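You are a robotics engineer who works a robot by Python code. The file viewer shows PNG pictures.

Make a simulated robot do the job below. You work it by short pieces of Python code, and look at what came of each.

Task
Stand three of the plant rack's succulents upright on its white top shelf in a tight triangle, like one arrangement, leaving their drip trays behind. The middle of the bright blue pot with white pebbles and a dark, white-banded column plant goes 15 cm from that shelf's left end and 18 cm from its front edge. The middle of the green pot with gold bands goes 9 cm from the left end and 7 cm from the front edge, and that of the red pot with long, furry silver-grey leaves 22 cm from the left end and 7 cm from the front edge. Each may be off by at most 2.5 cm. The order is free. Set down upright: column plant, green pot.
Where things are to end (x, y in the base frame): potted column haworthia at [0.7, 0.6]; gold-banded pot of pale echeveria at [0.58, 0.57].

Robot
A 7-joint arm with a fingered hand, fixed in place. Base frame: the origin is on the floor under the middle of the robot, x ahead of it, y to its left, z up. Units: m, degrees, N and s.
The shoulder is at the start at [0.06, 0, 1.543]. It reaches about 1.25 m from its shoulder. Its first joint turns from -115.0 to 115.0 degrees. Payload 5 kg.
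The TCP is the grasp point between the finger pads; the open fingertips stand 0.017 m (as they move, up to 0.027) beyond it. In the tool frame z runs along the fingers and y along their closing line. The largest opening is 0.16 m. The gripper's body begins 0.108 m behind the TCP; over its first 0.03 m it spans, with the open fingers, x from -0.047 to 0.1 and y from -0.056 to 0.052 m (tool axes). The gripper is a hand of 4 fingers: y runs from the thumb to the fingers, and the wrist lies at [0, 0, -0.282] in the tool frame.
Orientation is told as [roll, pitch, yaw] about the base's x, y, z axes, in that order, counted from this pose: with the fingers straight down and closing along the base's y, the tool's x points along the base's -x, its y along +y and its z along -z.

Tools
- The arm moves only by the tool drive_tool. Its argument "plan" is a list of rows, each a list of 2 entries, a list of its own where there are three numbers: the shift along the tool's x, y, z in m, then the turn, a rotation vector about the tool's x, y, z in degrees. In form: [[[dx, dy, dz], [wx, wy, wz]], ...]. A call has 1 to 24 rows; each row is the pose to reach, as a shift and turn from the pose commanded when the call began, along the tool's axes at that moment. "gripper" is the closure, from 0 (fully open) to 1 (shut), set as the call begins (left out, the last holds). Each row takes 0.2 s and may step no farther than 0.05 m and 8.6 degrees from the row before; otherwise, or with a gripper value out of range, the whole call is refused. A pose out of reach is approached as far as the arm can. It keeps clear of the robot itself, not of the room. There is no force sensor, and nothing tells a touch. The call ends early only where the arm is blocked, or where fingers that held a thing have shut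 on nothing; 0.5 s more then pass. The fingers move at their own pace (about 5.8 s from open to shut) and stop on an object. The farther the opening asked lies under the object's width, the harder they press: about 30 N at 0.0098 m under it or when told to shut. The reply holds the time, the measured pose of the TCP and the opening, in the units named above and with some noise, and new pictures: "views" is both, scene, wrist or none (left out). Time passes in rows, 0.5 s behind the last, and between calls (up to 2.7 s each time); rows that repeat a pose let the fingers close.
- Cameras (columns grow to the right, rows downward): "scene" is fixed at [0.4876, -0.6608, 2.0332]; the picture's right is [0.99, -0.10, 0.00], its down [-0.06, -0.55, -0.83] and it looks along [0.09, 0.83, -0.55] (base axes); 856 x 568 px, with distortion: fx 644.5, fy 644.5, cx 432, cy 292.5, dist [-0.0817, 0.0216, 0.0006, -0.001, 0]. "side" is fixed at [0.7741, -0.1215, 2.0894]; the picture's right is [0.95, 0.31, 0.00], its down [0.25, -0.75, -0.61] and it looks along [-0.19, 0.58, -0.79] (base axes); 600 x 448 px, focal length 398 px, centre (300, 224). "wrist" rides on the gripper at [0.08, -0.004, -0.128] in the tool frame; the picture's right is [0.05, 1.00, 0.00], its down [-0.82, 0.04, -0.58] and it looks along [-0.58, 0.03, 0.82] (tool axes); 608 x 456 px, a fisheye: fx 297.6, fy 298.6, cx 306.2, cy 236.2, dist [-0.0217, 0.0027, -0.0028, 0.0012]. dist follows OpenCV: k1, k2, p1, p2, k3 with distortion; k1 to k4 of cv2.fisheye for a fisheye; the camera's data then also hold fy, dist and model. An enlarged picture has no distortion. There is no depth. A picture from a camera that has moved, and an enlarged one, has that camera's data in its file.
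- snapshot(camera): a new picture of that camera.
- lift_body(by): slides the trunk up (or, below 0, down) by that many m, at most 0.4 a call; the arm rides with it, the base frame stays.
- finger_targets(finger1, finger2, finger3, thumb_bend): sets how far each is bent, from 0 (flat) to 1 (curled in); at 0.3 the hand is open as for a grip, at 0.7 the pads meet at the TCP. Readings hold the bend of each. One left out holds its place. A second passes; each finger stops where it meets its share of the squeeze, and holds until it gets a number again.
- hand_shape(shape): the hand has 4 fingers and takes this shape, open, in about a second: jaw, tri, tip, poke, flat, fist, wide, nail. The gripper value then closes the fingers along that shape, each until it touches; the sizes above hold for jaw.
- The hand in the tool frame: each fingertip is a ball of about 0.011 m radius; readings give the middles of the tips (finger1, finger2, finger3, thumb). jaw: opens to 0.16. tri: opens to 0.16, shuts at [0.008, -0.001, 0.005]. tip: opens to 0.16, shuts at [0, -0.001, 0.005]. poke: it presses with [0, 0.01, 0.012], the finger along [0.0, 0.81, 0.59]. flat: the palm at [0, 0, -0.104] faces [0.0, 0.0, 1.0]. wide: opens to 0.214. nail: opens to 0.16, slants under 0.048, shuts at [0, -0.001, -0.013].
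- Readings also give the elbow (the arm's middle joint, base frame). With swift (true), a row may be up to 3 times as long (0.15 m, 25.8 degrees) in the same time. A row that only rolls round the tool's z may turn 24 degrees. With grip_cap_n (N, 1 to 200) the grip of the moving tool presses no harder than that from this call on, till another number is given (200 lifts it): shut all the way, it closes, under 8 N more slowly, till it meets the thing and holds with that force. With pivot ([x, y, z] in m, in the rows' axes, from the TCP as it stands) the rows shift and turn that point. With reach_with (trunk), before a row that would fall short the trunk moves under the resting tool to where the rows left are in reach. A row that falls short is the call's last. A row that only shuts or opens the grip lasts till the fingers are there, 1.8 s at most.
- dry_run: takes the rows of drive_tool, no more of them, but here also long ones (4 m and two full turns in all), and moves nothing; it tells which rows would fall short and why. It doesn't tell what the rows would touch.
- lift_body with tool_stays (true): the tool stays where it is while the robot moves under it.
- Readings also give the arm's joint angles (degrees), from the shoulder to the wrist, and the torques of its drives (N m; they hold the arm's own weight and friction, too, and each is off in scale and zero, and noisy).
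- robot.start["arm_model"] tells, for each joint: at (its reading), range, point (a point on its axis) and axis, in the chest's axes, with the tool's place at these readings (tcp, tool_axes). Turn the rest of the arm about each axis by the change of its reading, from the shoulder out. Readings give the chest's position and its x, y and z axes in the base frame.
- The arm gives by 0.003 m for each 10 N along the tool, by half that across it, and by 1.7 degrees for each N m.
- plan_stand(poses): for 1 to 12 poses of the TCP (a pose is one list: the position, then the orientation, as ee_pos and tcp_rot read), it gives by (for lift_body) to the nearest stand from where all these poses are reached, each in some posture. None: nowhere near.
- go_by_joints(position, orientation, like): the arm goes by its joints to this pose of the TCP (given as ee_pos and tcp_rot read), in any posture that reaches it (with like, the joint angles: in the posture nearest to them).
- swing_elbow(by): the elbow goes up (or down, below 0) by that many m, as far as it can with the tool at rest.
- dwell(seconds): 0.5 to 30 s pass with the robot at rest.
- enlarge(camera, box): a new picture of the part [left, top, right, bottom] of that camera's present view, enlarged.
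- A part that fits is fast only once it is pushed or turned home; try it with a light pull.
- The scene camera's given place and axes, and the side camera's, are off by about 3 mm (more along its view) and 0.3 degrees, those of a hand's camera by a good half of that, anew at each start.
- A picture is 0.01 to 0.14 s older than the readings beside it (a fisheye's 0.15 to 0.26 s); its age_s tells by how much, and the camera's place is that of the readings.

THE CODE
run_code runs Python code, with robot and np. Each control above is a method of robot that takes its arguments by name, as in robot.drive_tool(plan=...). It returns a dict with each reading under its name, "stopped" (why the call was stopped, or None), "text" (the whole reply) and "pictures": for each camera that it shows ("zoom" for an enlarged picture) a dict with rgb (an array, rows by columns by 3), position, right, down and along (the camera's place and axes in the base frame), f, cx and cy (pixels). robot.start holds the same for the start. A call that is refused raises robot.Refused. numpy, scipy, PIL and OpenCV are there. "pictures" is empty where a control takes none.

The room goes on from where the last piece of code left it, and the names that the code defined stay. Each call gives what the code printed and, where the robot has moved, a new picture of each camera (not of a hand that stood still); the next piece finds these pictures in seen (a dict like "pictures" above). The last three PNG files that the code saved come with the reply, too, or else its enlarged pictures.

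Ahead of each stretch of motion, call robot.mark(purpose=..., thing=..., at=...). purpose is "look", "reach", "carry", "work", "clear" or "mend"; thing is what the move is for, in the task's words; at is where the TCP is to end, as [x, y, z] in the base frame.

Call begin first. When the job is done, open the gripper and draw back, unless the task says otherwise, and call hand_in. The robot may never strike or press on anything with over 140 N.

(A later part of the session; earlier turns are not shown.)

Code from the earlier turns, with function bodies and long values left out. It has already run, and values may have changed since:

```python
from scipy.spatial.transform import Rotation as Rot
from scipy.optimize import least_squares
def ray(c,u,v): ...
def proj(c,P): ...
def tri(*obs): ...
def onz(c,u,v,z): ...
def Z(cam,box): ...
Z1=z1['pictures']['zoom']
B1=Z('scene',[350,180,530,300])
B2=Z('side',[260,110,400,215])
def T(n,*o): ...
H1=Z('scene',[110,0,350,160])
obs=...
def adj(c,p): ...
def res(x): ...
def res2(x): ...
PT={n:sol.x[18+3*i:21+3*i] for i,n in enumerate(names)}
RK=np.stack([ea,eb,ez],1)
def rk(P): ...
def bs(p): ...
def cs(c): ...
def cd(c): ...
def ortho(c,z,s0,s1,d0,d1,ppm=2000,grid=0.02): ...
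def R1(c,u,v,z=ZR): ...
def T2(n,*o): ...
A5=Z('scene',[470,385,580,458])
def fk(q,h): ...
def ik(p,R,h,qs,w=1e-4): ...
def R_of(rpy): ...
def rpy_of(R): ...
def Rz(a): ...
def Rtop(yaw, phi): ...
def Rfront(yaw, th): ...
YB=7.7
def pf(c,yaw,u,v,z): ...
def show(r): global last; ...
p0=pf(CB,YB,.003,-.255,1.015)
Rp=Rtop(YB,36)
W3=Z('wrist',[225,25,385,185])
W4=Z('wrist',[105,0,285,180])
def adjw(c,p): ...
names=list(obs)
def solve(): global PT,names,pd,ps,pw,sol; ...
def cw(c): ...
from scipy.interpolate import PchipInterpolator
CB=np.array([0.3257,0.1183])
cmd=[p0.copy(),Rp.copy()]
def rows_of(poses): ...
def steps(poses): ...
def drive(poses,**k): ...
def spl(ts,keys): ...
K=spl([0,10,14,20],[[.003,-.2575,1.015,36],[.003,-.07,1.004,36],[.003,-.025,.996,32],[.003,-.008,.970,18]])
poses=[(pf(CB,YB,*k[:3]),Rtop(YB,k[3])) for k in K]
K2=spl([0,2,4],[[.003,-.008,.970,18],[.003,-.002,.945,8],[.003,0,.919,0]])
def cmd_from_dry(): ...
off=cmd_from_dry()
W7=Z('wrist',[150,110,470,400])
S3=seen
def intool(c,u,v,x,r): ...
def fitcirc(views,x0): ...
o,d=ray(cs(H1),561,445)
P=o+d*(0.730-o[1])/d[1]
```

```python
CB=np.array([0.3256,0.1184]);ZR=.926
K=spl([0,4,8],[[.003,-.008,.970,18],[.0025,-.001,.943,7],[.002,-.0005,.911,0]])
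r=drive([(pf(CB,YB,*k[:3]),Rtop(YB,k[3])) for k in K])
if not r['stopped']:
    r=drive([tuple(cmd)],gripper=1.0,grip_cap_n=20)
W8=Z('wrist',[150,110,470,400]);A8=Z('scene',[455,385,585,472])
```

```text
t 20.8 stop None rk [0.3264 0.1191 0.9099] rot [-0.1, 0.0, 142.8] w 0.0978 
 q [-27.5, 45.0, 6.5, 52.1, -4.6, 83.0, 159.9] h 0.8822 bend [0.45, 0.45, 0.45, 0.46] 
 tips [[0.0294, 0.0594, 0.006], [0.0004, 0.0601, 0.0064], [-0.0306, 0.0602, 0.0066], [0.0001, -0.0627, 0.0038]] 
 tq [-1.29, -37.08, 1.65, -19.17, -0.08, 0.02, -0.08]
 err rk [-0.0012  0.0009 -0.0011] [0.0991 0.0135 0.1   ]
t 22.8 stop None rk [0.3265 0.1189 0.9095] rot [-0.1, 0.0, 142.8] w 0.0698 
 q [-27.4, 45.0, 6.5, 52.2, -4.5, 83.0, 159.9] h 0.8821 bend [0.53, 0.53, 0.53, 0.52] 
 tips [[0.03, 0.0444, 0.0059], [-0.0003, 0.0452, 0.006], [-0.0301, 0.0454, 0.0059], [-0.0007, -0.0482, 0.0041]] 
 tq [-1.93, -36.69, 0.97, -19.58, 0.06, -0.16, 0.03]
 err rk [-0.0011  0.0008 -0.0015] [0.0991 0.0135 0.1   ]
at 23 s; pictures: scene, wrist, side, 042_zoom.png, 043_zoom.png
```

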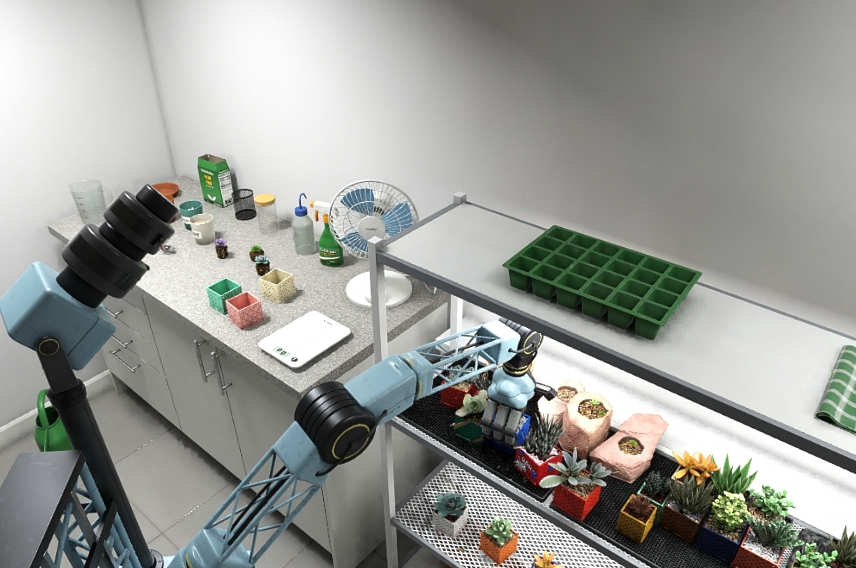

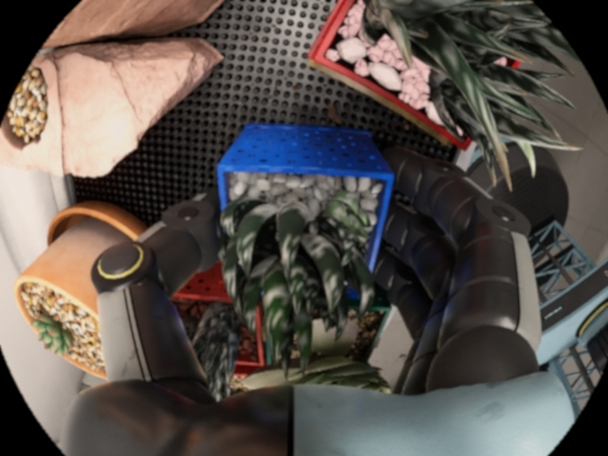

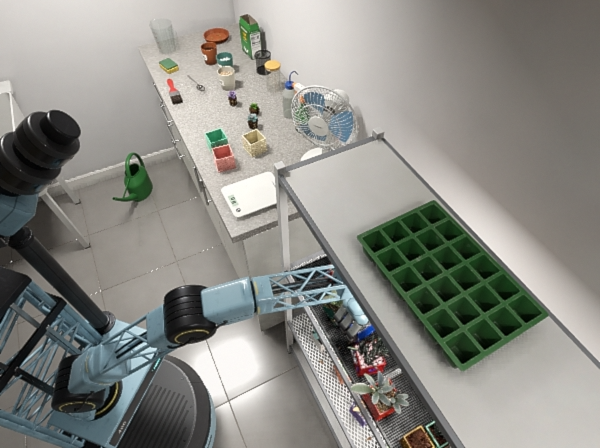

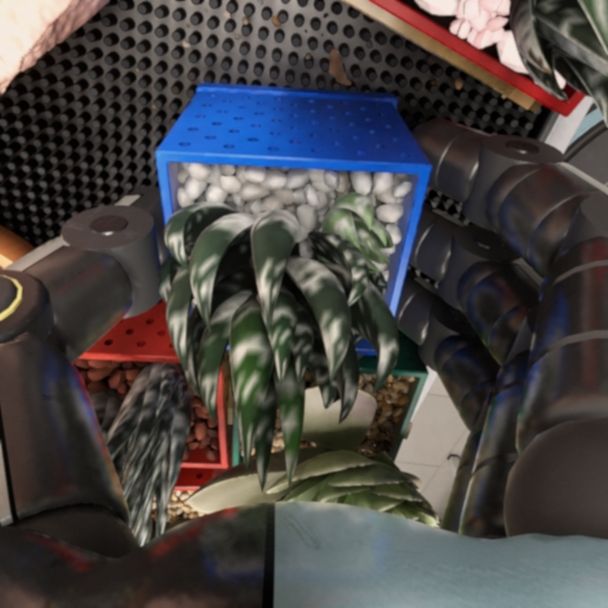

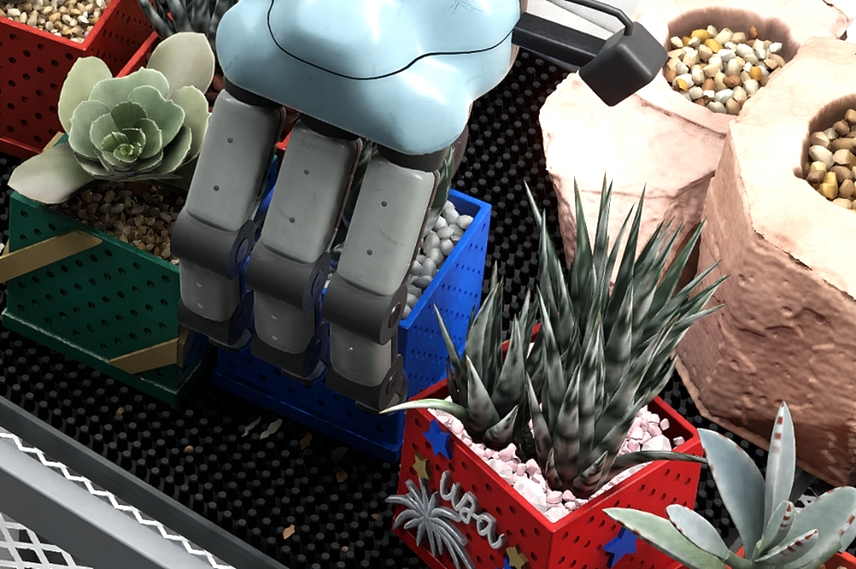

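```python
def uv(p,c=None,yaw=None):
    c=CB if c is None else c;a=np.radians(YB if yaw is None else yaw);d=np.array(p[:2])-c
    return np.array([d[0]*np.cos(a)+d[1]*np.sin(a),-d[0]*np.sin(a)+d[1]*np.cos(a),p[2]])
print(uv(T2('green leaf',(cw(W7),318,282),(cw(W3),296,402))))
print(uv(T2('usa leaf',(cw(W3),432,252),(cs(A8),379,412),(cw(S3['wrist']),486,141))))
robot.mark(purpose='carry',thing='bright blue pot with the column plant',at=[0.703,0.599,1.39])
K=[[.002,-.0005,.914],[.002,-.0005,.918],[.0025,-.0005,.922],[.0045,-.0005,.925],[.006,-.0005,.926]]
r=drive([(pf(CB,YB,*k),Rtop(YB,0)) for k in K])
W9=Z('wrist',[150,110,470,400]);A9=Z('scene',[455,385,585,472])
```

```text
green leaf [0.2936 0.1009 0.9442] [0.0007, 0.0007]
[-0.034  -0.013   0.9442]
usa leaf [0.3905 0.0337 0.9421] [0.0018, 0.0016, 0.0033]
[ 0.053  -0.0926  0.9421]
t 24.1 stop None rk [0.3322 0.1189 0.926 ] rot [-0.1, 0.0, 142.8] w 0.069 
 q [-26.3, 45.3, 8.7, 49.8, -6.2, 85.2, 160.3] h 0.8814 bend [0.53, 0.53, 0.53, 0.52] 
 tips [[0.0297, 0.0437, 0.0058], [0.0, 0.0439, 0.0067], [-0.0299, 0.044, 0.0059], [-0.0007, -0.0482, 0.0041]] 
 tq [-0.48, -37.52, 2.09, -21.9, 0.02, 0.04, -0.03]
 err rk [0.0006 0.0002 0.    ] [0.0991 0.0135 0.1   ]
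at 24 s; pictures: scene, wrist, side, 046_zoom.png, 047_zoom.png
```

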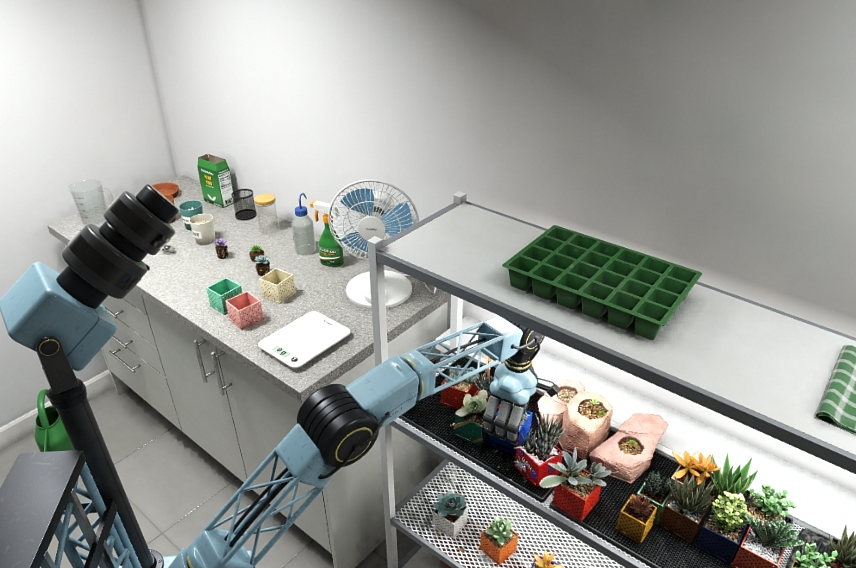

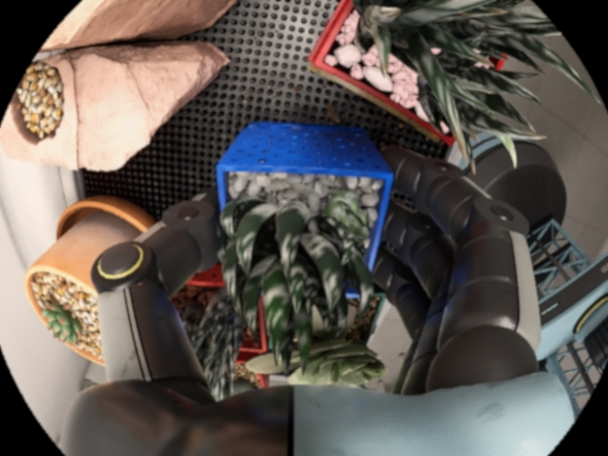

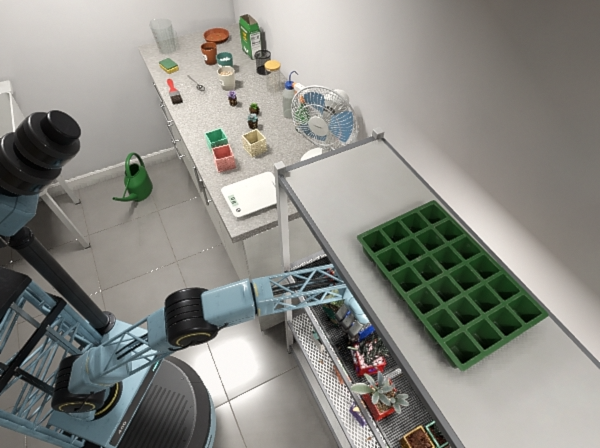

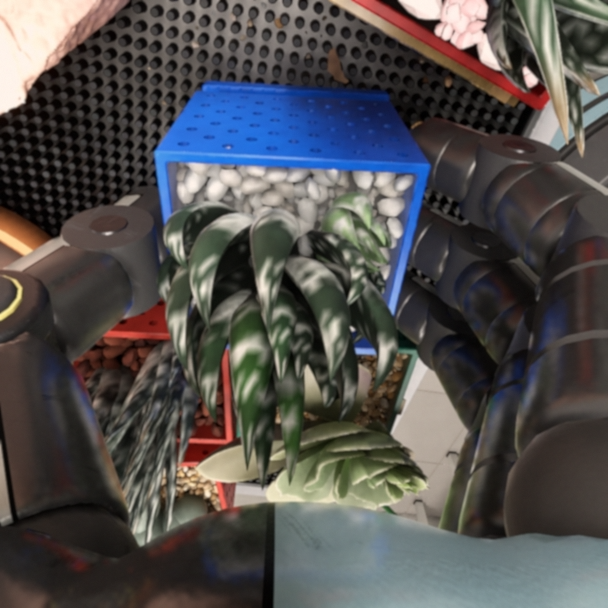

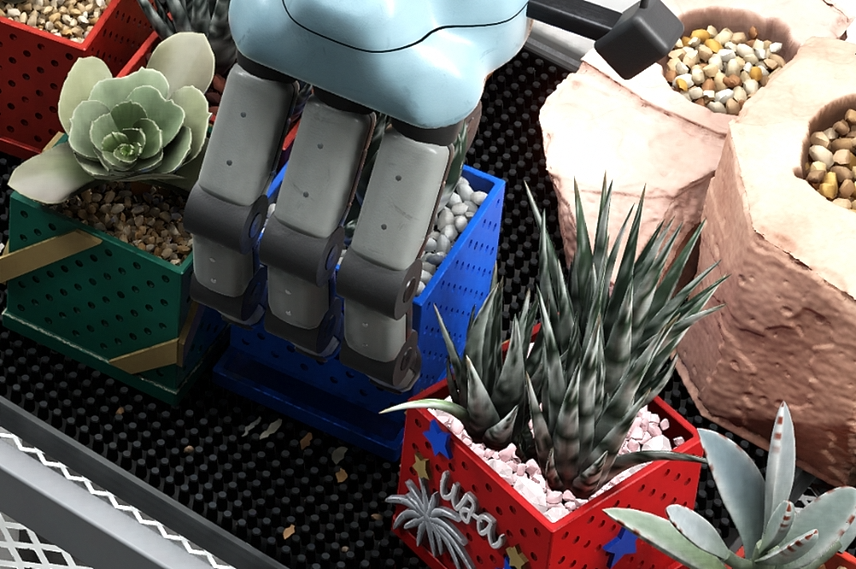

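```python
K=spl([0,5,10,13,16,23],[[.006,-.0005,.926],[.0048,-.045,.926],[.004,-.125,.927],[.002,-.175,.931],[-.025,-.215,.94],[-.14,-.248,.955]])
poses=[(pf(CB,YB,*k),Rtop(YB,0)) for k in K];print(steps(poses),rk(poses[-1][0]))
d=robot.dry_run(plan=rows_of(poses));print(d['text'])
if 'every row is in reach' in d['text']: r=drive(poses)
```

```text
(np.float64(0.023021904688289574), np.float64(0.0)) [ 0.2201 -0.1461  0.955 ]
every row is in reach
fingertips at the last pose, as now bent (base frame): [[0.524, 0.263, 0.949], [0.5, 0.281, 0.948], [0.476, 0.3, 0.949], [0.556, 0.355, 0.951]]
t 29.1 stop None rk [ 0.2203 -0.145   0.957 ] rot [-0.2, 0.1, 142.8] w 0.0689 
 q [-25.1, 9.0, 10.2, 103.0, -1.7, 68.0, 163.1] h 0.8814 bend [0.53, 0.53, 0.53, 0.52] 
 tips [[0.0301, 0.0449, 0.007], [0.0, 0.0439, 0.0067], [-0.0304, 0.044, 0.0077], [-0.0007, -0.0482, 0.0041]] 
 tq [0.3, -20.54, 0.34, -20.53, -0.09, 0.21, -0.09]
 err rk [0.0002 0.0012 0.002 ] [ 0.2117 -0.0721  0.1002]
at 29 s; pictures: scene, wrist, side
```

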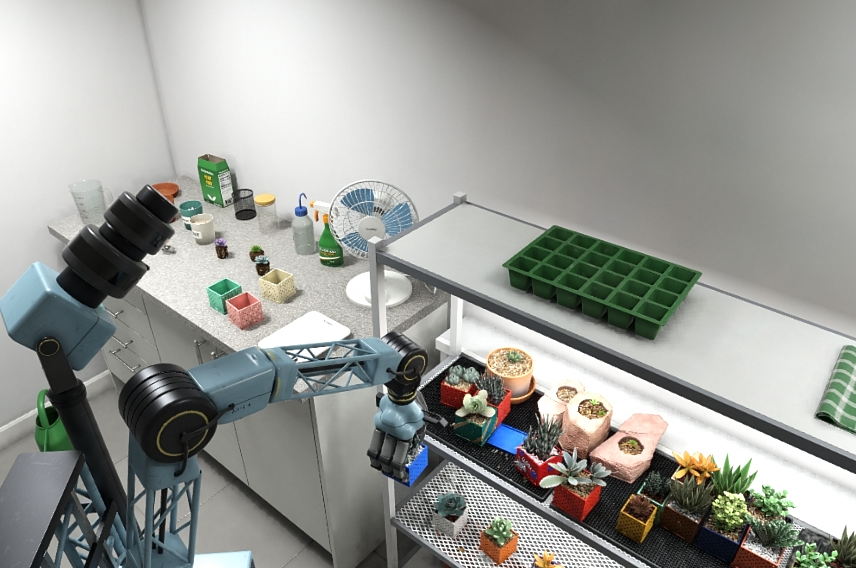

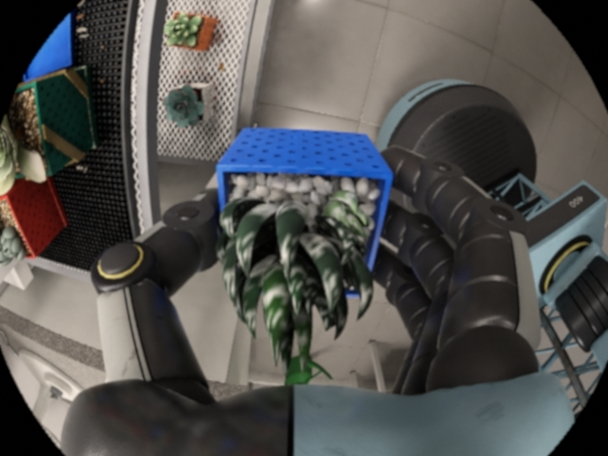

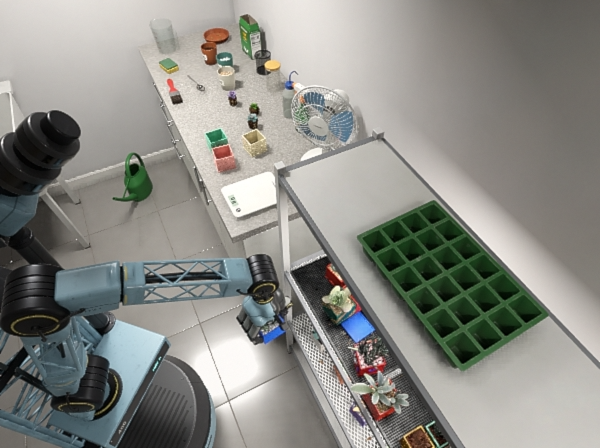

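```python
S4=seen;A10=Z('scene',[435,372,565,462]);W10=Z('wrist',[150,110,470,400]);r10=last
def lift(by):
    h0=last['chest position'][2];r=robot.lift_body(by=by);show(r);cmd[0]=cmd[0]+[0,0,r['chest position'][2]-h0];return r
r=lift(0.4)
if not r['stopped']: r=lift(0.12)
off=cmd_from_dry();print(off@RK);cmd[0]=cmd[0]+off
A11=Z('side',[300,270,400,345])
```

```text
t 34.3 stop None rk [ 0.2202 -0.1462  1.3545] rot [-0.1, 0.0, 142.8] w 0.0689 
 q [-23.0, 9.1, 12.5, 103.2, -2.1, 67.9, 163.4] h 1.2824 bend [0.53, 0.53, 0.53, 0.52] 
 tips [[0.0301, 0.0449, 0.007], [0.0, 0.0439, 0.0067], [-0.0304, 0.044, 0.0077], [-0.0007, -0.0482, 0.0041]] 
 tq [0.3, -20.15, 1.15, -20.93, -0.12, 0.13, 0.03]
t 36.4 stop None rk [ 0.2203 -0.1458  1.4752] rot [-0.1, 0.0, 142.8] w 0.0689 
 q [-22.7, 9.1, 12.8, 103.1, -2.1, 67.9, 163.5] h 1.4024 bend [0.53, 0.53, 0.53, 0.52] 
 tips [[0.0301, 0.0449, 0.007], [0.0, 0.0439, 0.0067], [-0.0304, 0.044, 0.0077], [-0.0007, -0.0482, 0.0041]] 
 tq [-0.55, -21.89, 1.04, -20.33, 0.0, 0.09, 0.0]
[ 0.0005 -0.0003 -0.0009]
at 36 s; pictures: scene, wrist, side, 052_zoom.png, 053_zoom.png, 057_zoom.png
```

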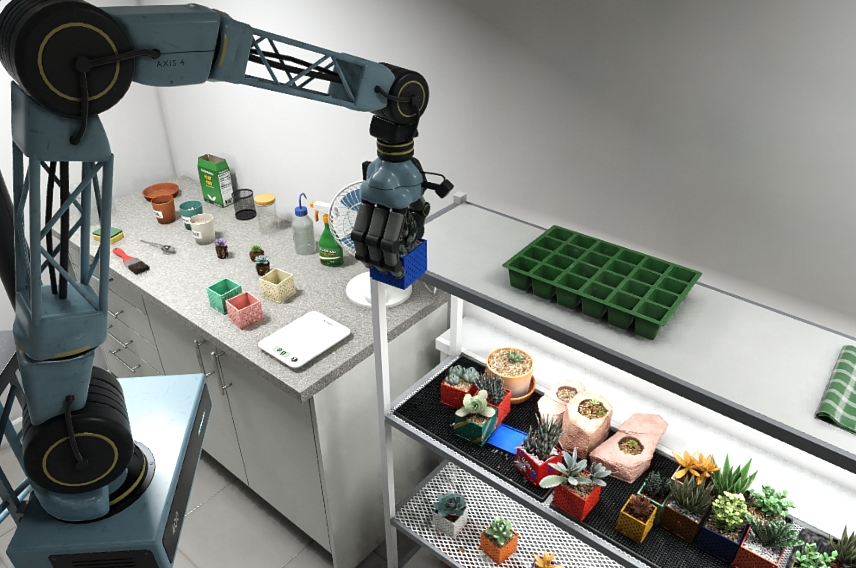

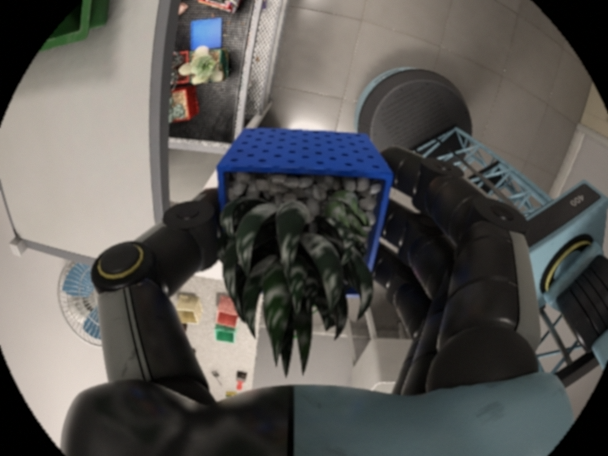

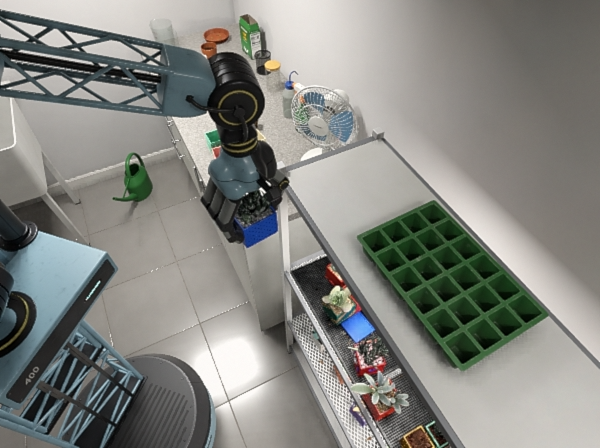

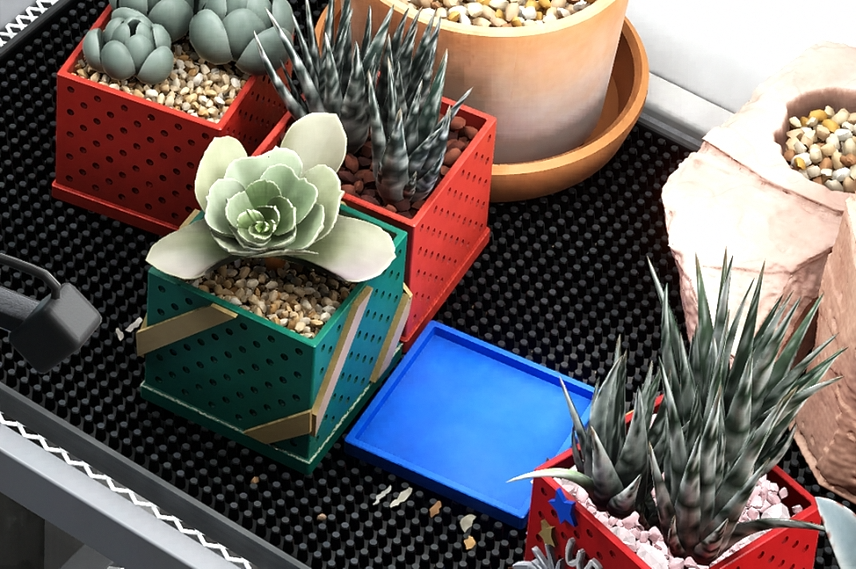

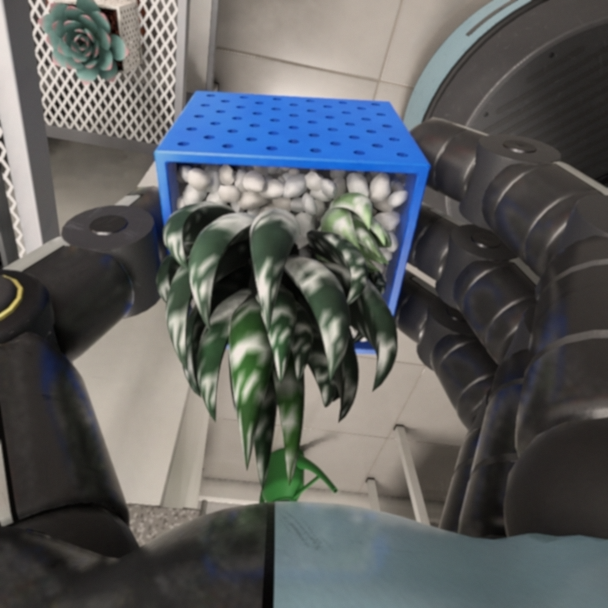

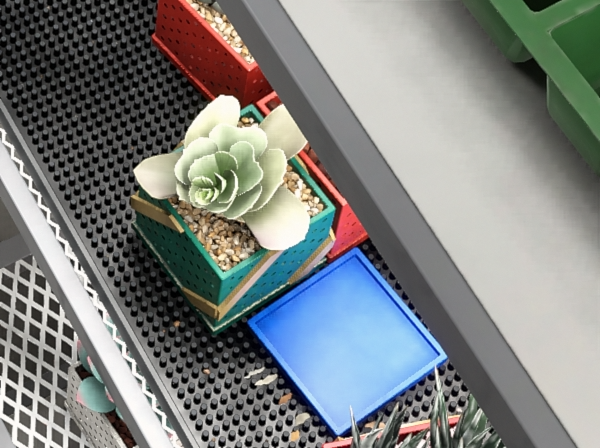

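```python
S5=seen;r5=last;A12=Z('scene',[345,215,465,295]);A13=Z('side',[220,185,310,252]);W11=Z('wrist',[5,170,110,290])
```

```text
at 36 s; pictures: 059_zoom.png, 060_zoom.png, 061_zoom.png
```

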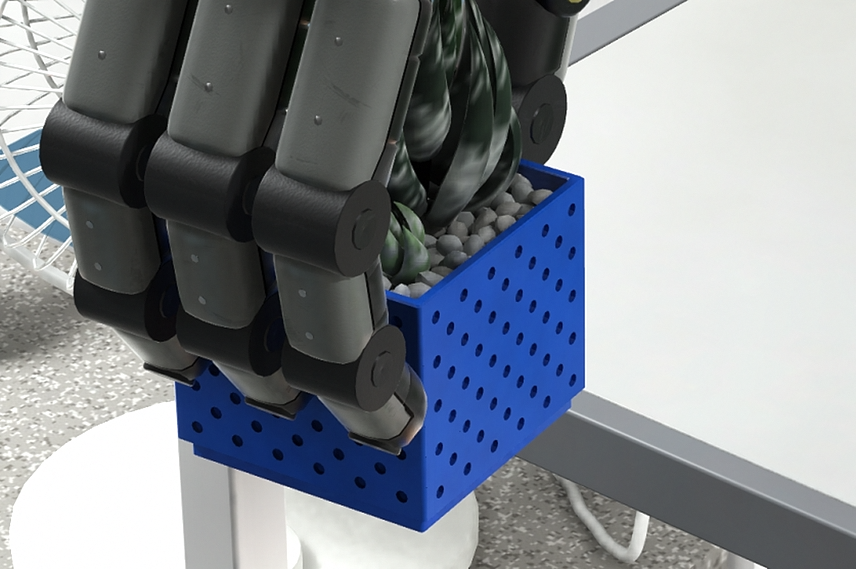

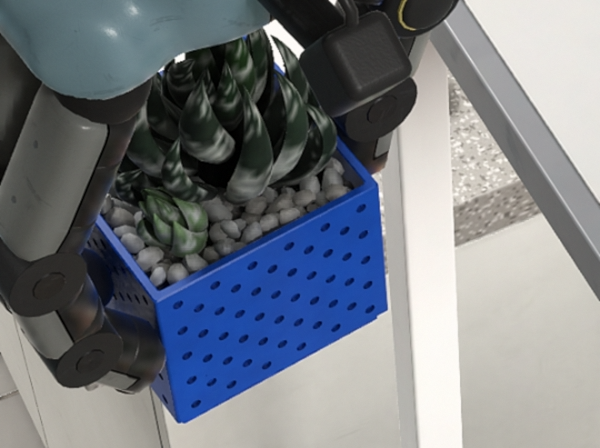

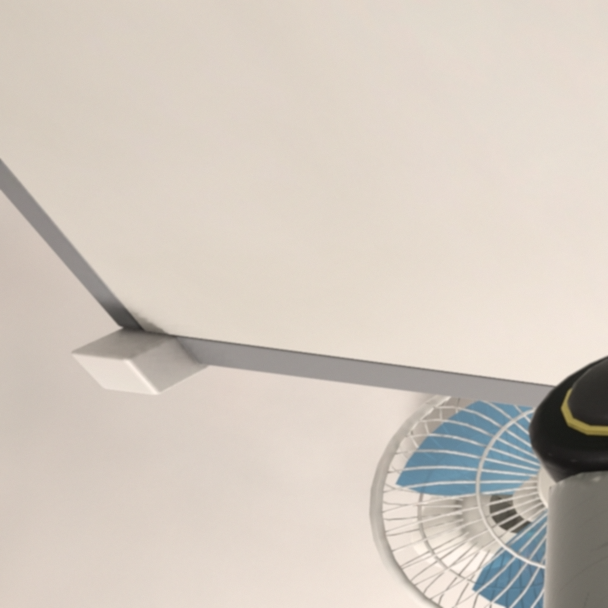

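```python
def moved(c,ra,rb):
    Ra,Rb=R_of(ra['tcp_rot']),R_of(rb['tcp_rot']);M=Rb@Ra.T;c=dict(c)
    c['position']=np.array(rb['ee_pos'])+M@(np.array(c['position'])-ra['ee_pos'])
    for k in('right','down','along'):c[k]=M@np.array(c[k])
    return c
W10m=moved(W10,r10,r5)
obs['hFR']=[('s',A12,419,305),('d',A13,156,298),('w',W10m,430,165)]
obs['hBR']=[('s',A12,584,177),('d',A13,376,181),('w',W10m,155,152)]
obs['hbFR']=[('s',A12,424,532),('d',A13,178,421),('w',W10m,390,101)]
obs['hbBR']=[('s',A12,584,389),('d',A13,387,309),('w',W10m,195,91)]
obs['hfoot']=[('s',A12,571,406),('d',A13,377,319)]
obs['bBR']+=[('w',W11,72,352)];obs['bFR']+=[('w',W11,128,358)];obs['bFL']+=[('w',W11,158,394)];obs['bBL']+=[('w',W11,103,389)]
solve()
for n in names:
    if n[0] in 'hb' or n[:2] in('po','re','gr'):print(n,rk(PT[n]))
print(rk(r5['ee_pos']))
T2('shelf inner corner',(cs(B1),146,331),(cd(B2),98,273));T2('rail outer top',(cs(B1),127,341),(cd(B2),81,278))
T2('shelf at back post',(cs(B1),543,107),(cd(B2),514,122),(cw(W11),142,329));T2('shelf at back post2',(cs(B1),524,116),(cd(B2),498,128),(cw(W11),176,335))
T2('tray BL',(cs(A10),433,320),(cd(A11),357,247));T2('tray FL',(cs(A10),345,438),(cd(A11),248,320))
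T2('band top',(cs(A10),372,288),(cd(A11),283,249));T2('band low',(cs(A10),315,433),(cd(A11),220,320));T2('band2 top',(cs(A10),412,295),(cd(A11),335,240));T2('band2 low',(cs(A10),375,381),(cd(A11),290,284))
```

```text
38.693149823711906 [[-0.0027 -0.0063  0.0108 -0.0002 -0.003   0.0014]
 [-0.0018 -0.0022 -0.0001  0.0004 -0.0015  0.0014]
 [-0.0013  0.0003 -0.0029 -0.0011  0.0052 -0.0026]]
postFL [-0.0011 -0.0008  1.3596]
postFR [ 0.0212 -0.0013  1.3597]
postBR [0.0225 0.0216 1.3597]
postBL [-0.0005  0.0223  1.3596]
bFL [-0.0011  0.306   1.3595]
bFR [0.0216 0.3051 1.3598]
bBR [0.0222 0.3287 1.3596]
bBL [-0.0008  0.3295  1.3597]
blueFL [0.2947 0.0762 0.9284]
blueFR [0.3679 0.0868 0.928 ]
blueBaseFL [0.2943 0.0752 0.8628]
greenFR [0.288  0.0578 0.9283]
greenBR [0.2804 0.1319 0.9284]
greenBaseFR [0.2893 0.0584 0.8588]
greenBaseFL [0.2134 0.0486 0.8614]
redFR [0.5848 0.0206 0.9282]
redBaseFR [0.587  0.0197 0.8587]
bg1 [-0.5906  0.0965  0.9748]
bg2 [-0.5179  0.1075  0.9749]
bg3 [-0.5275  0.1809  0.9749]
bg4 [-0.6004  0.1703  0.9749]
blueBR [0.3583 0.1602 0.9281]
hFR [ 0.2615 -0.1769  1.4935]
hBR [ 0.2519 -0.1046  1.4941]
hbFR [ 0.2609 -0.1771  1.4296]
hbBR [ 0.2515 -0.1039  1.4317]
hfoot [ 0.2505 -0.1073  1.4277]
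[ 0.2203 -0.1458  1.4752]
shelf inner corner [0.0248 0.0104 1.3403] [0.0002, 0.0002]
rail outer top [ 0.0226 -0.0002  1.3389] [0.0002, 0.0002]
shelf at back post [0.0265 0.3151 1.3427] [0.0005, 0.0011, 0.0007]
shelf at back post2 [0.0229 0.3047 1.3398] [0.0004, 0.0001, 0.0005]
tray BL [0.2831 0.153  0.8653] [0.0001, 0.0001]
tray FL [0.2929 0.0769 0.8661] [0.0, 0.0]
band top [0.2898 0.0936 0.9328] [0.0, 0.0]
band low [0.2912 0.0586 0.8824] [0.0005, 0.0005]
band2 top [0.2839 0.1341 0.8942] [0.0002, 0.0002]
band2 low [0.2862 0.1072 0.8689] [0.0001, 0.0001]
at 36 s; pictures: none, as the robot has not moved
```

```python
c0=rk(cmd[0])
K=spl([0,7,13,17,20,23],[c0,[.183,.02,1.455],[.149,.165,1.425],[.146,.18,1.402],[.146,.18,1.392],[.146,.18,1.3875]])
poses=[(bs(k),Rtop(YB,0)) for k in K];print(steps(poses))
d=robot.dry_run(plan=rows_of(poses));print(d['text'])
robot.mark(purpose='carry',thing='bright blue pot with the column plant',at=[float(x) for x in poses[-1][0]])
if 'every row is in reach' in d['text']:
    r=drive(poses)
    A14=Z('scene',[415,180,535,260]);A15=Z('side',[330,125,420,200]);W12=Z('wrist',[150,110,470,400])
```

```text
(np.float64(0.03253991698663657), np.float64(0.0))
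every row is in reach
fingertips at the last pose, as now bent (base frame): [[0.702, 0.547, 1.381], [0.678, 0.565, 1.381], [0.654, 0.583, 1.381], [0.734, 0.638, 1.384]]
t 41.1 stop None rk [0.1455 0.1802 1.3888] rot [-0.1, 0.0, 142.7] w 0.0689 
 q [-39.9, 51.5, 7.8, 45.2, -6.2, 83.5, 172.8] h 1.4023 bend [0.53, 0.53, 0.53, 0.52] 
 tips [[0.0299, 0.0441, 0.0054], [0.0, 0.0439, 0.0067], [-0.0304, 0.0435, 0.0065], [-0.0007, -0.0482, 0.0041]] 
 tq [-1.24, -39.27, 1.16, -19.0, -0.06, -0.35, -0.05]
 err rk [-0.0005  0.0002  0.0013] [ 0.0991  0.0134 -0.    ]
at 41 s; pictures: scene, wrist, side, 064_zoom.png, 065_zoom.png, 066_zoom.png
```

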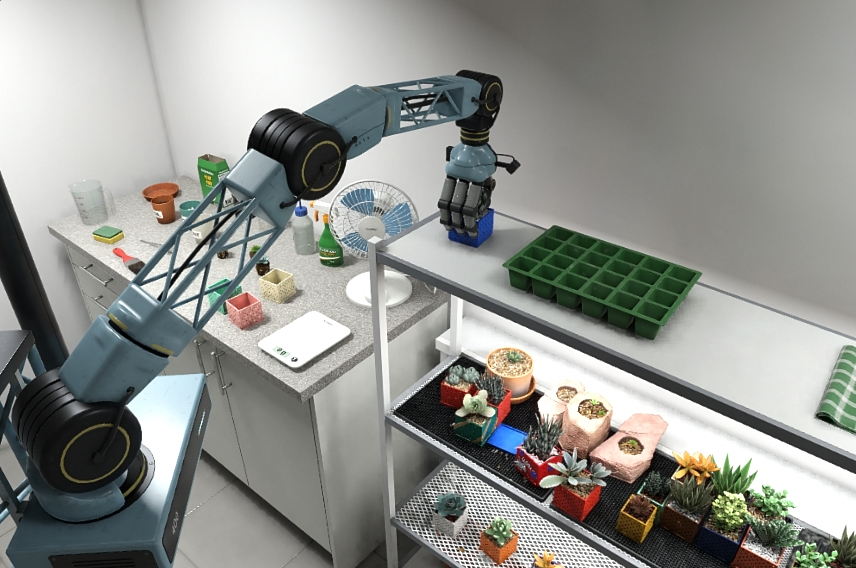

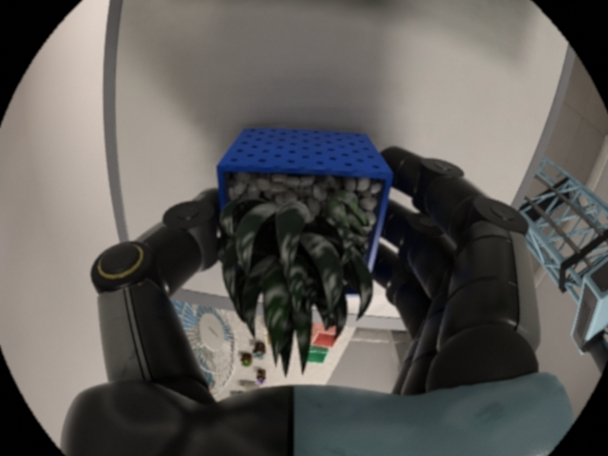

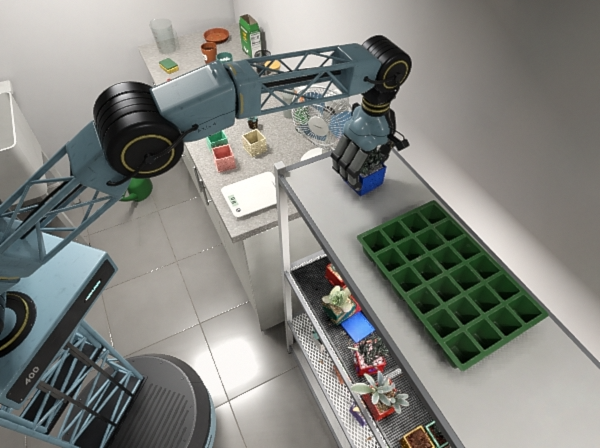

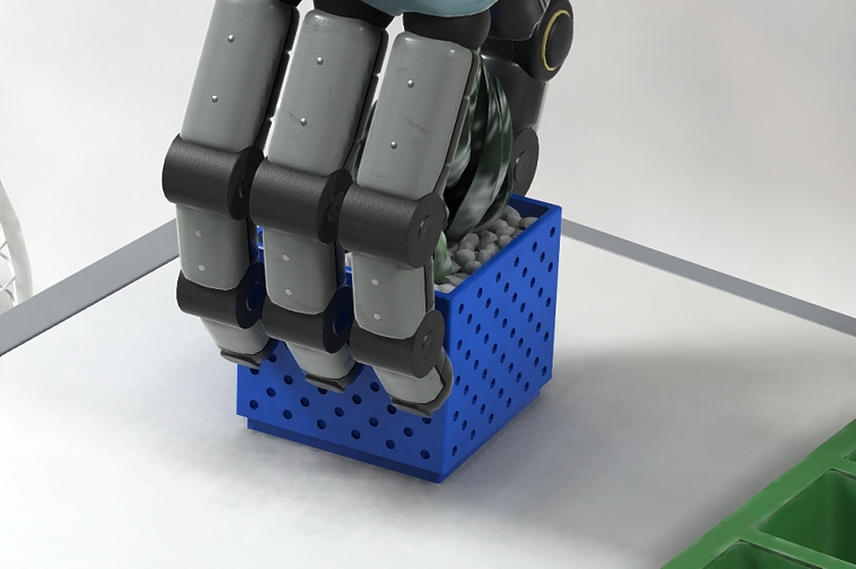

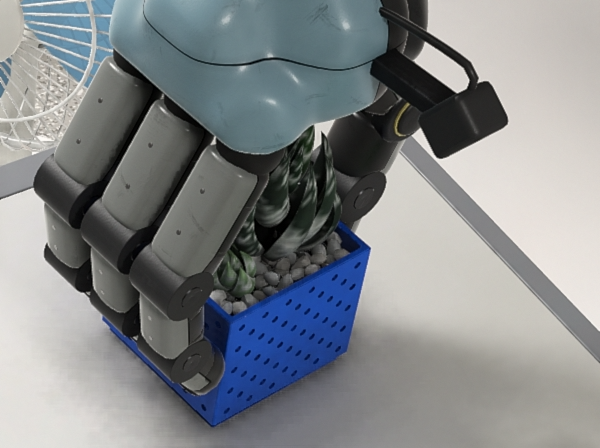

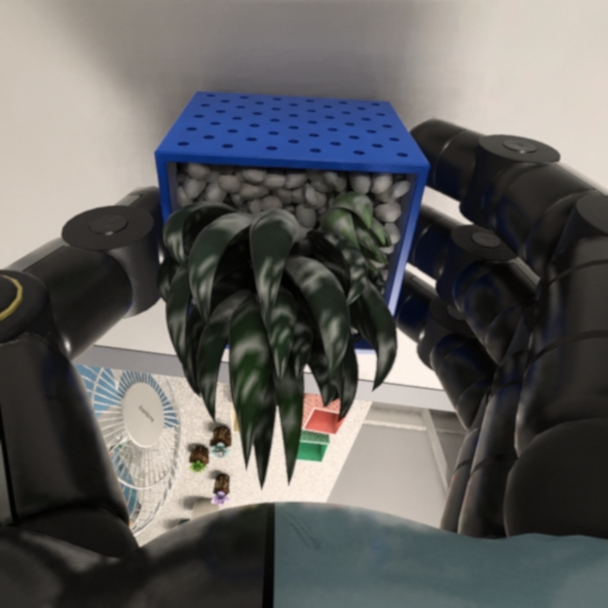

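```python
robot.mark(purpose='clear',thing='bright blue pot with the column plant',at=[float(x) for x in cmd[0]+[0,0,.19]])
r=drive([tuple(cmd)],gripper=0.375)
if r['gripper_width']>0.09: r=lift(0.19)
off=cmd_from_dry();print(off@RK);cmd[0]=cmd[0]+off
A16=Z('scene',[415,180,535,260]);A17=Z('side',[330,125,420,200]);W13=Z('wrist',[170,40,420,290])
```

```text
t 42.8 stop None rk [0.1457 0.1811 1.3886] rot [-0.1, 0.0, 142.8] w 0.0994 
 q [-39.9, 51.6, 7.8, 45.2, -6.2, 83.3, 172.8] h 1.4022 bend [0.45, 0.45, 0.45, 0.46] 
 tips [[0.0302, 0.0606, 0.0072], [0.0002, 0.06, 0.0078], [-0.0306, 0.0607, 0.0065], [-0.0002, -0.0624, 0.0041]] 
 tq [-0.48, -39.24, 1.99, -18.58, -0.09, 0.0, -0.07]
 err rk [-0.0003  0.0011  0.0011] [0.0991 0.0135 0.1   ]
t 45.8 stop None rk [0.1457 0.1793 1.5753] rot [0.0, 0.0, 142.8] w 0.0996 
 q [-40.3, 51.6, 6.7, 45.3, -5.2, 83.3, 172.5] h 1.5931 bend [0.45, 0.45, 0.45, 0.45] 
 tips [[0.0302, 0.0606, 0.0072], [0.0002, 0.06, 0.0078], [-0.0306, 0.0607, 0.0065], [-0.0002, -0.0624, 0.0041]] 
 tq [-1.31, -39.81, 0.49, -19.37, -0.3, 0.15, -0.03]
[-0.0006 -0.0001 -0.0003]
at 46 s; pictures: scene, wrist, side, 071_zoom.png, 072_zoom.png, 073_zoom.png
```

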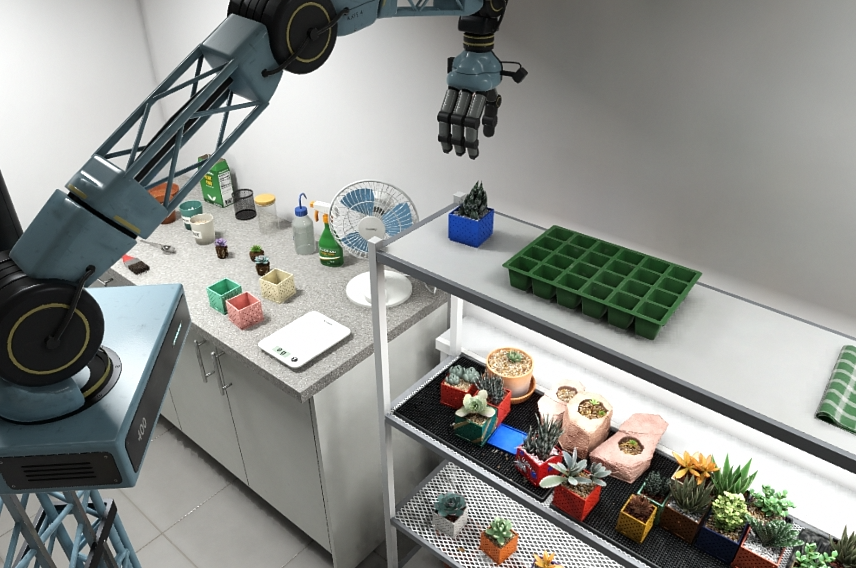

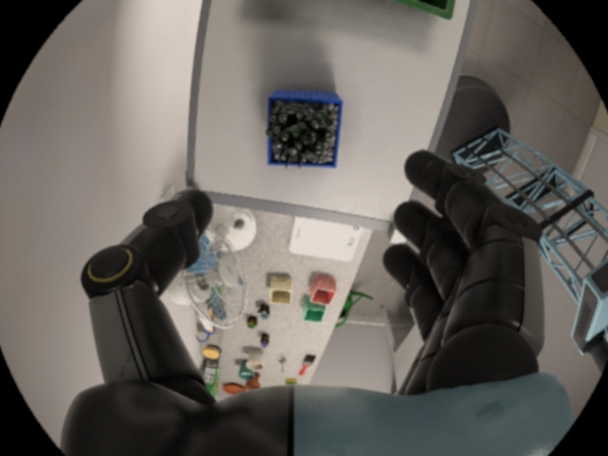

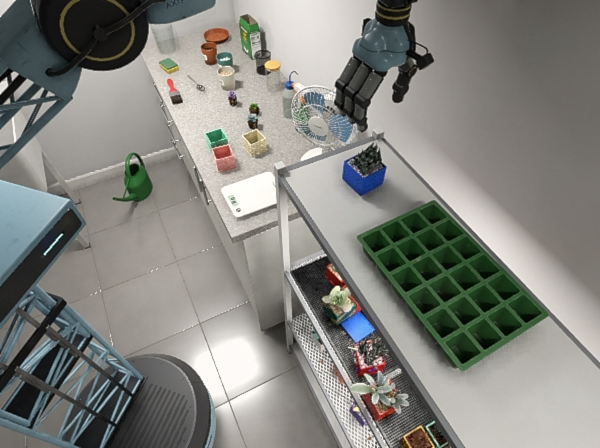

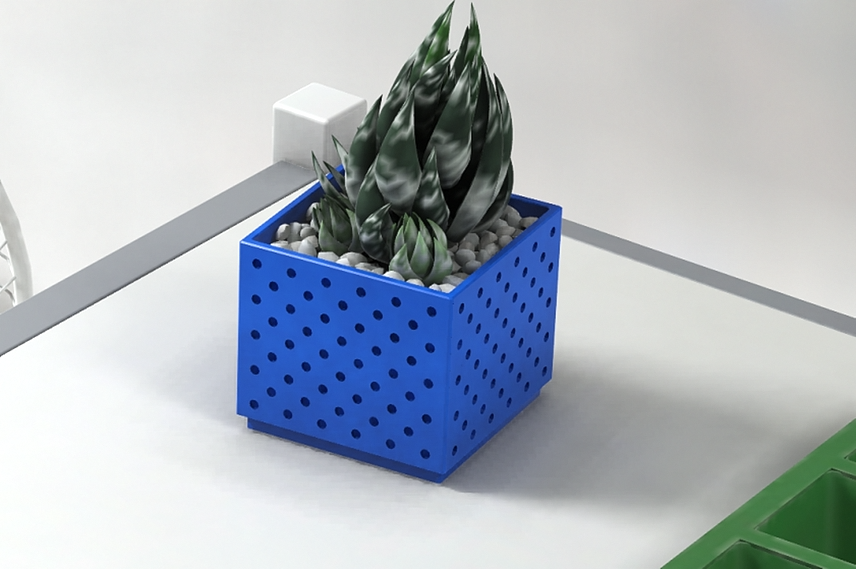

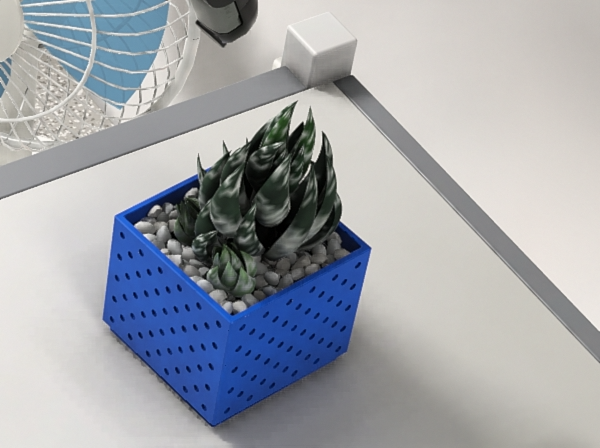

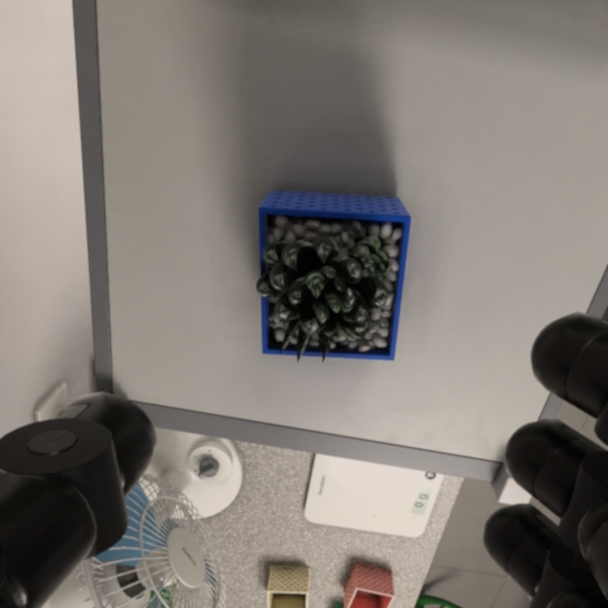

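```python
a=T2('FL',(cs(A16),240,241),(cd(A17),115,216),(cw(W13),394,360));b=T2('FR',(cs(A16),451,298),(cd(A17),231,320),(cw(W13),411,216));c=T2('BR',(cs(A16),562,206),(cd(A17),371,247),(cw(W13),259,208));print('blue centre',(a+c)/2,bs((a+c)/2))
from scipy.interpolate import CubicSpline
def trap(n,ri=3,ro=3):
    w=np.array([min(1,(i+.6)/ri if ri else 1,(n-i-.4)/ro if ro else 1) for i in range(n)]);return np.cumsum(w)/w.sum()
def resample(f,n,ri=3,ro=3,wr=0.05/8.6):
    ts=np.linspace(0,1,400);Ps=[f(t) for t in ts]
    ds=[max(np.linalg.norm(a[0]-b[0]),wr*np.degrees(Rot.from_matrix(a[1].T@b[1]).magnitude())) for a,b in zip(Ps,Ps[1:])]
    s=np.concatenate([[0],np.cumsum(ds)]);return [f(t) for t in np.interp(trap(n,ri,ro)*s[-1],s,ts)]
from scipy.interpolate import BSpline
def bsp(keys,k=2):
    keys=np.array(keys,float);n=len(keys);k=min(k,n-1);t=np.concatenate([[0]*k,np.linspace(0,1,n-k+1),[1]*k]);return BSpline(t,keys,k)
def pose6(k): return bs(k[:3]),Rfront(k[3],k[4])@Rz(k[5])
def sim(poses,every=2):
    q=np.array(last['joint angles']);h=last['chest position'][2]
    for i,(p,R) in enumerate(poses):
        q,e=ik(p,R,h,q,w=1e-3)
        if i%every==every-1:print(i,rk(p),np.round(q),round(e,3),'wrist',rk(p-.282*R[:,2]))
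CG=np.array([0.2473,0.0915]);YG=5.8;TG=52
print(np.abs(pose6([0,0,0,0,90,82.3])[1]-Rtop(YB,0)).max())
pre=rk(pf(CG,YG,0,-.165,1.03))
B=bsp([list(rk(cmd[0]))+[-5,90,82.3],[.19,-.14,1.575,-8,62,35],[.25,-.15,1.2,0,52,0],list(pre)+[YG,TG,0]])
poses=resample(lambda t:pose6(B(t)),24);print(steps(poses));sim(poses)
print(robot.dry_run(plan=rows_of(poses))['text'])
```

```text
FL [0.1117 0.1395 1.4054] [0.0006, 0.0008, 0.0004]
FR [0.185  0.1498 1.4059] [0.0003, 0.0009, 0.0006]
BR [0.1747 0.2236 1.4053] [0.0007, 0.0009, 0.0004]
blue centre [0.1432 0.1816 1.4054] [0.7043 0.6025 1.4054]
3.3306690738754696e-16
(np.float64(0.03847654189233905), np.float64(6.618118684474025))
1 [0.1493 0.152  1.5775] [-45.  45.  -6.  58.   4.  75. 169.] 0.001 wrist [0.1482 0.14   1.8592]
3 [0.16   0.0812 1.5719] [-44.  32.  -4.  82.   2.  58. 158.] 0.001 wrist [0.1556 0.0384 1.8506]
5 [0.1721 0.0093 1.5578] [-42.  22.  -2. 101.   0.  42. 147.] 0.001 wrist [ 0.164  -0.0652  1.8297]
7 [ 0.185  -0.0552  1.5324] [-38.  15.   1. 116.  -1.  27. 134.] 0.001 wrist [ 0.1736 -0.1585  1.7945]
9 [ 0.1989 -0.1083  1.4901] [-30.  12.   6. 129.  -0.  12. 120.] 0.001 wrist [ 0.1857 -0.237   1.7407]
11 [ 0.2137 -0.1407  1.4239] [-23.  17.  11. 138.  -7.  -6. 111.] 0.0 wrist [ 0.2015 -0.2885  1.6637]
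13 [ 0.2261 -0.1451  1.3482] [-24.  27.   7. 140. -11. -20. 103.] 0.0 wrist [ 0.2175 -0.3026  1.582 ]
15 [ 0.2372 -0.1401  1.2722] [-25.  38.   3. 138. -14. -32.  96.] 0.0 wrist [ 0.2333 -0.3044  1.5014]
17 [ 0.2469 -0.1279  1.1969] [-25.  49.   1. 134. -17. -40.  91.] 0.0 wrist [ 0.2488 -0.297   1.4226]
19 [ 0.2553 -0.1084  1.123 ] [-25.  60.  -0. 127. -20. -43.  88.] 0.0 wrist [ 0.2637 -0.2804  1.3463]
21 [ 0.2618 -0.0839  1.0558] [-25.  68.  -0. 118. -22. -44.  87.] 0.0 wrist [ 0.2767 -0.2567  1.2781]
23 [ 0.264  -0.0727  1.03  ] [-25.  71.  -0. 114. -23. -43.  87.] 0.0 wrist [ 0.2815 -0.2454  1.2522]
every row is in reach
fingertips at the last pose, as now bent (base frame): [[0.674, 0.321, 1.042], [0.659, 0.302, 1.024], [0.644, 0.284, 1.006], [0.563, 0.378, 1.026]]
at 46 s; pictures: scene, wrist, side
```

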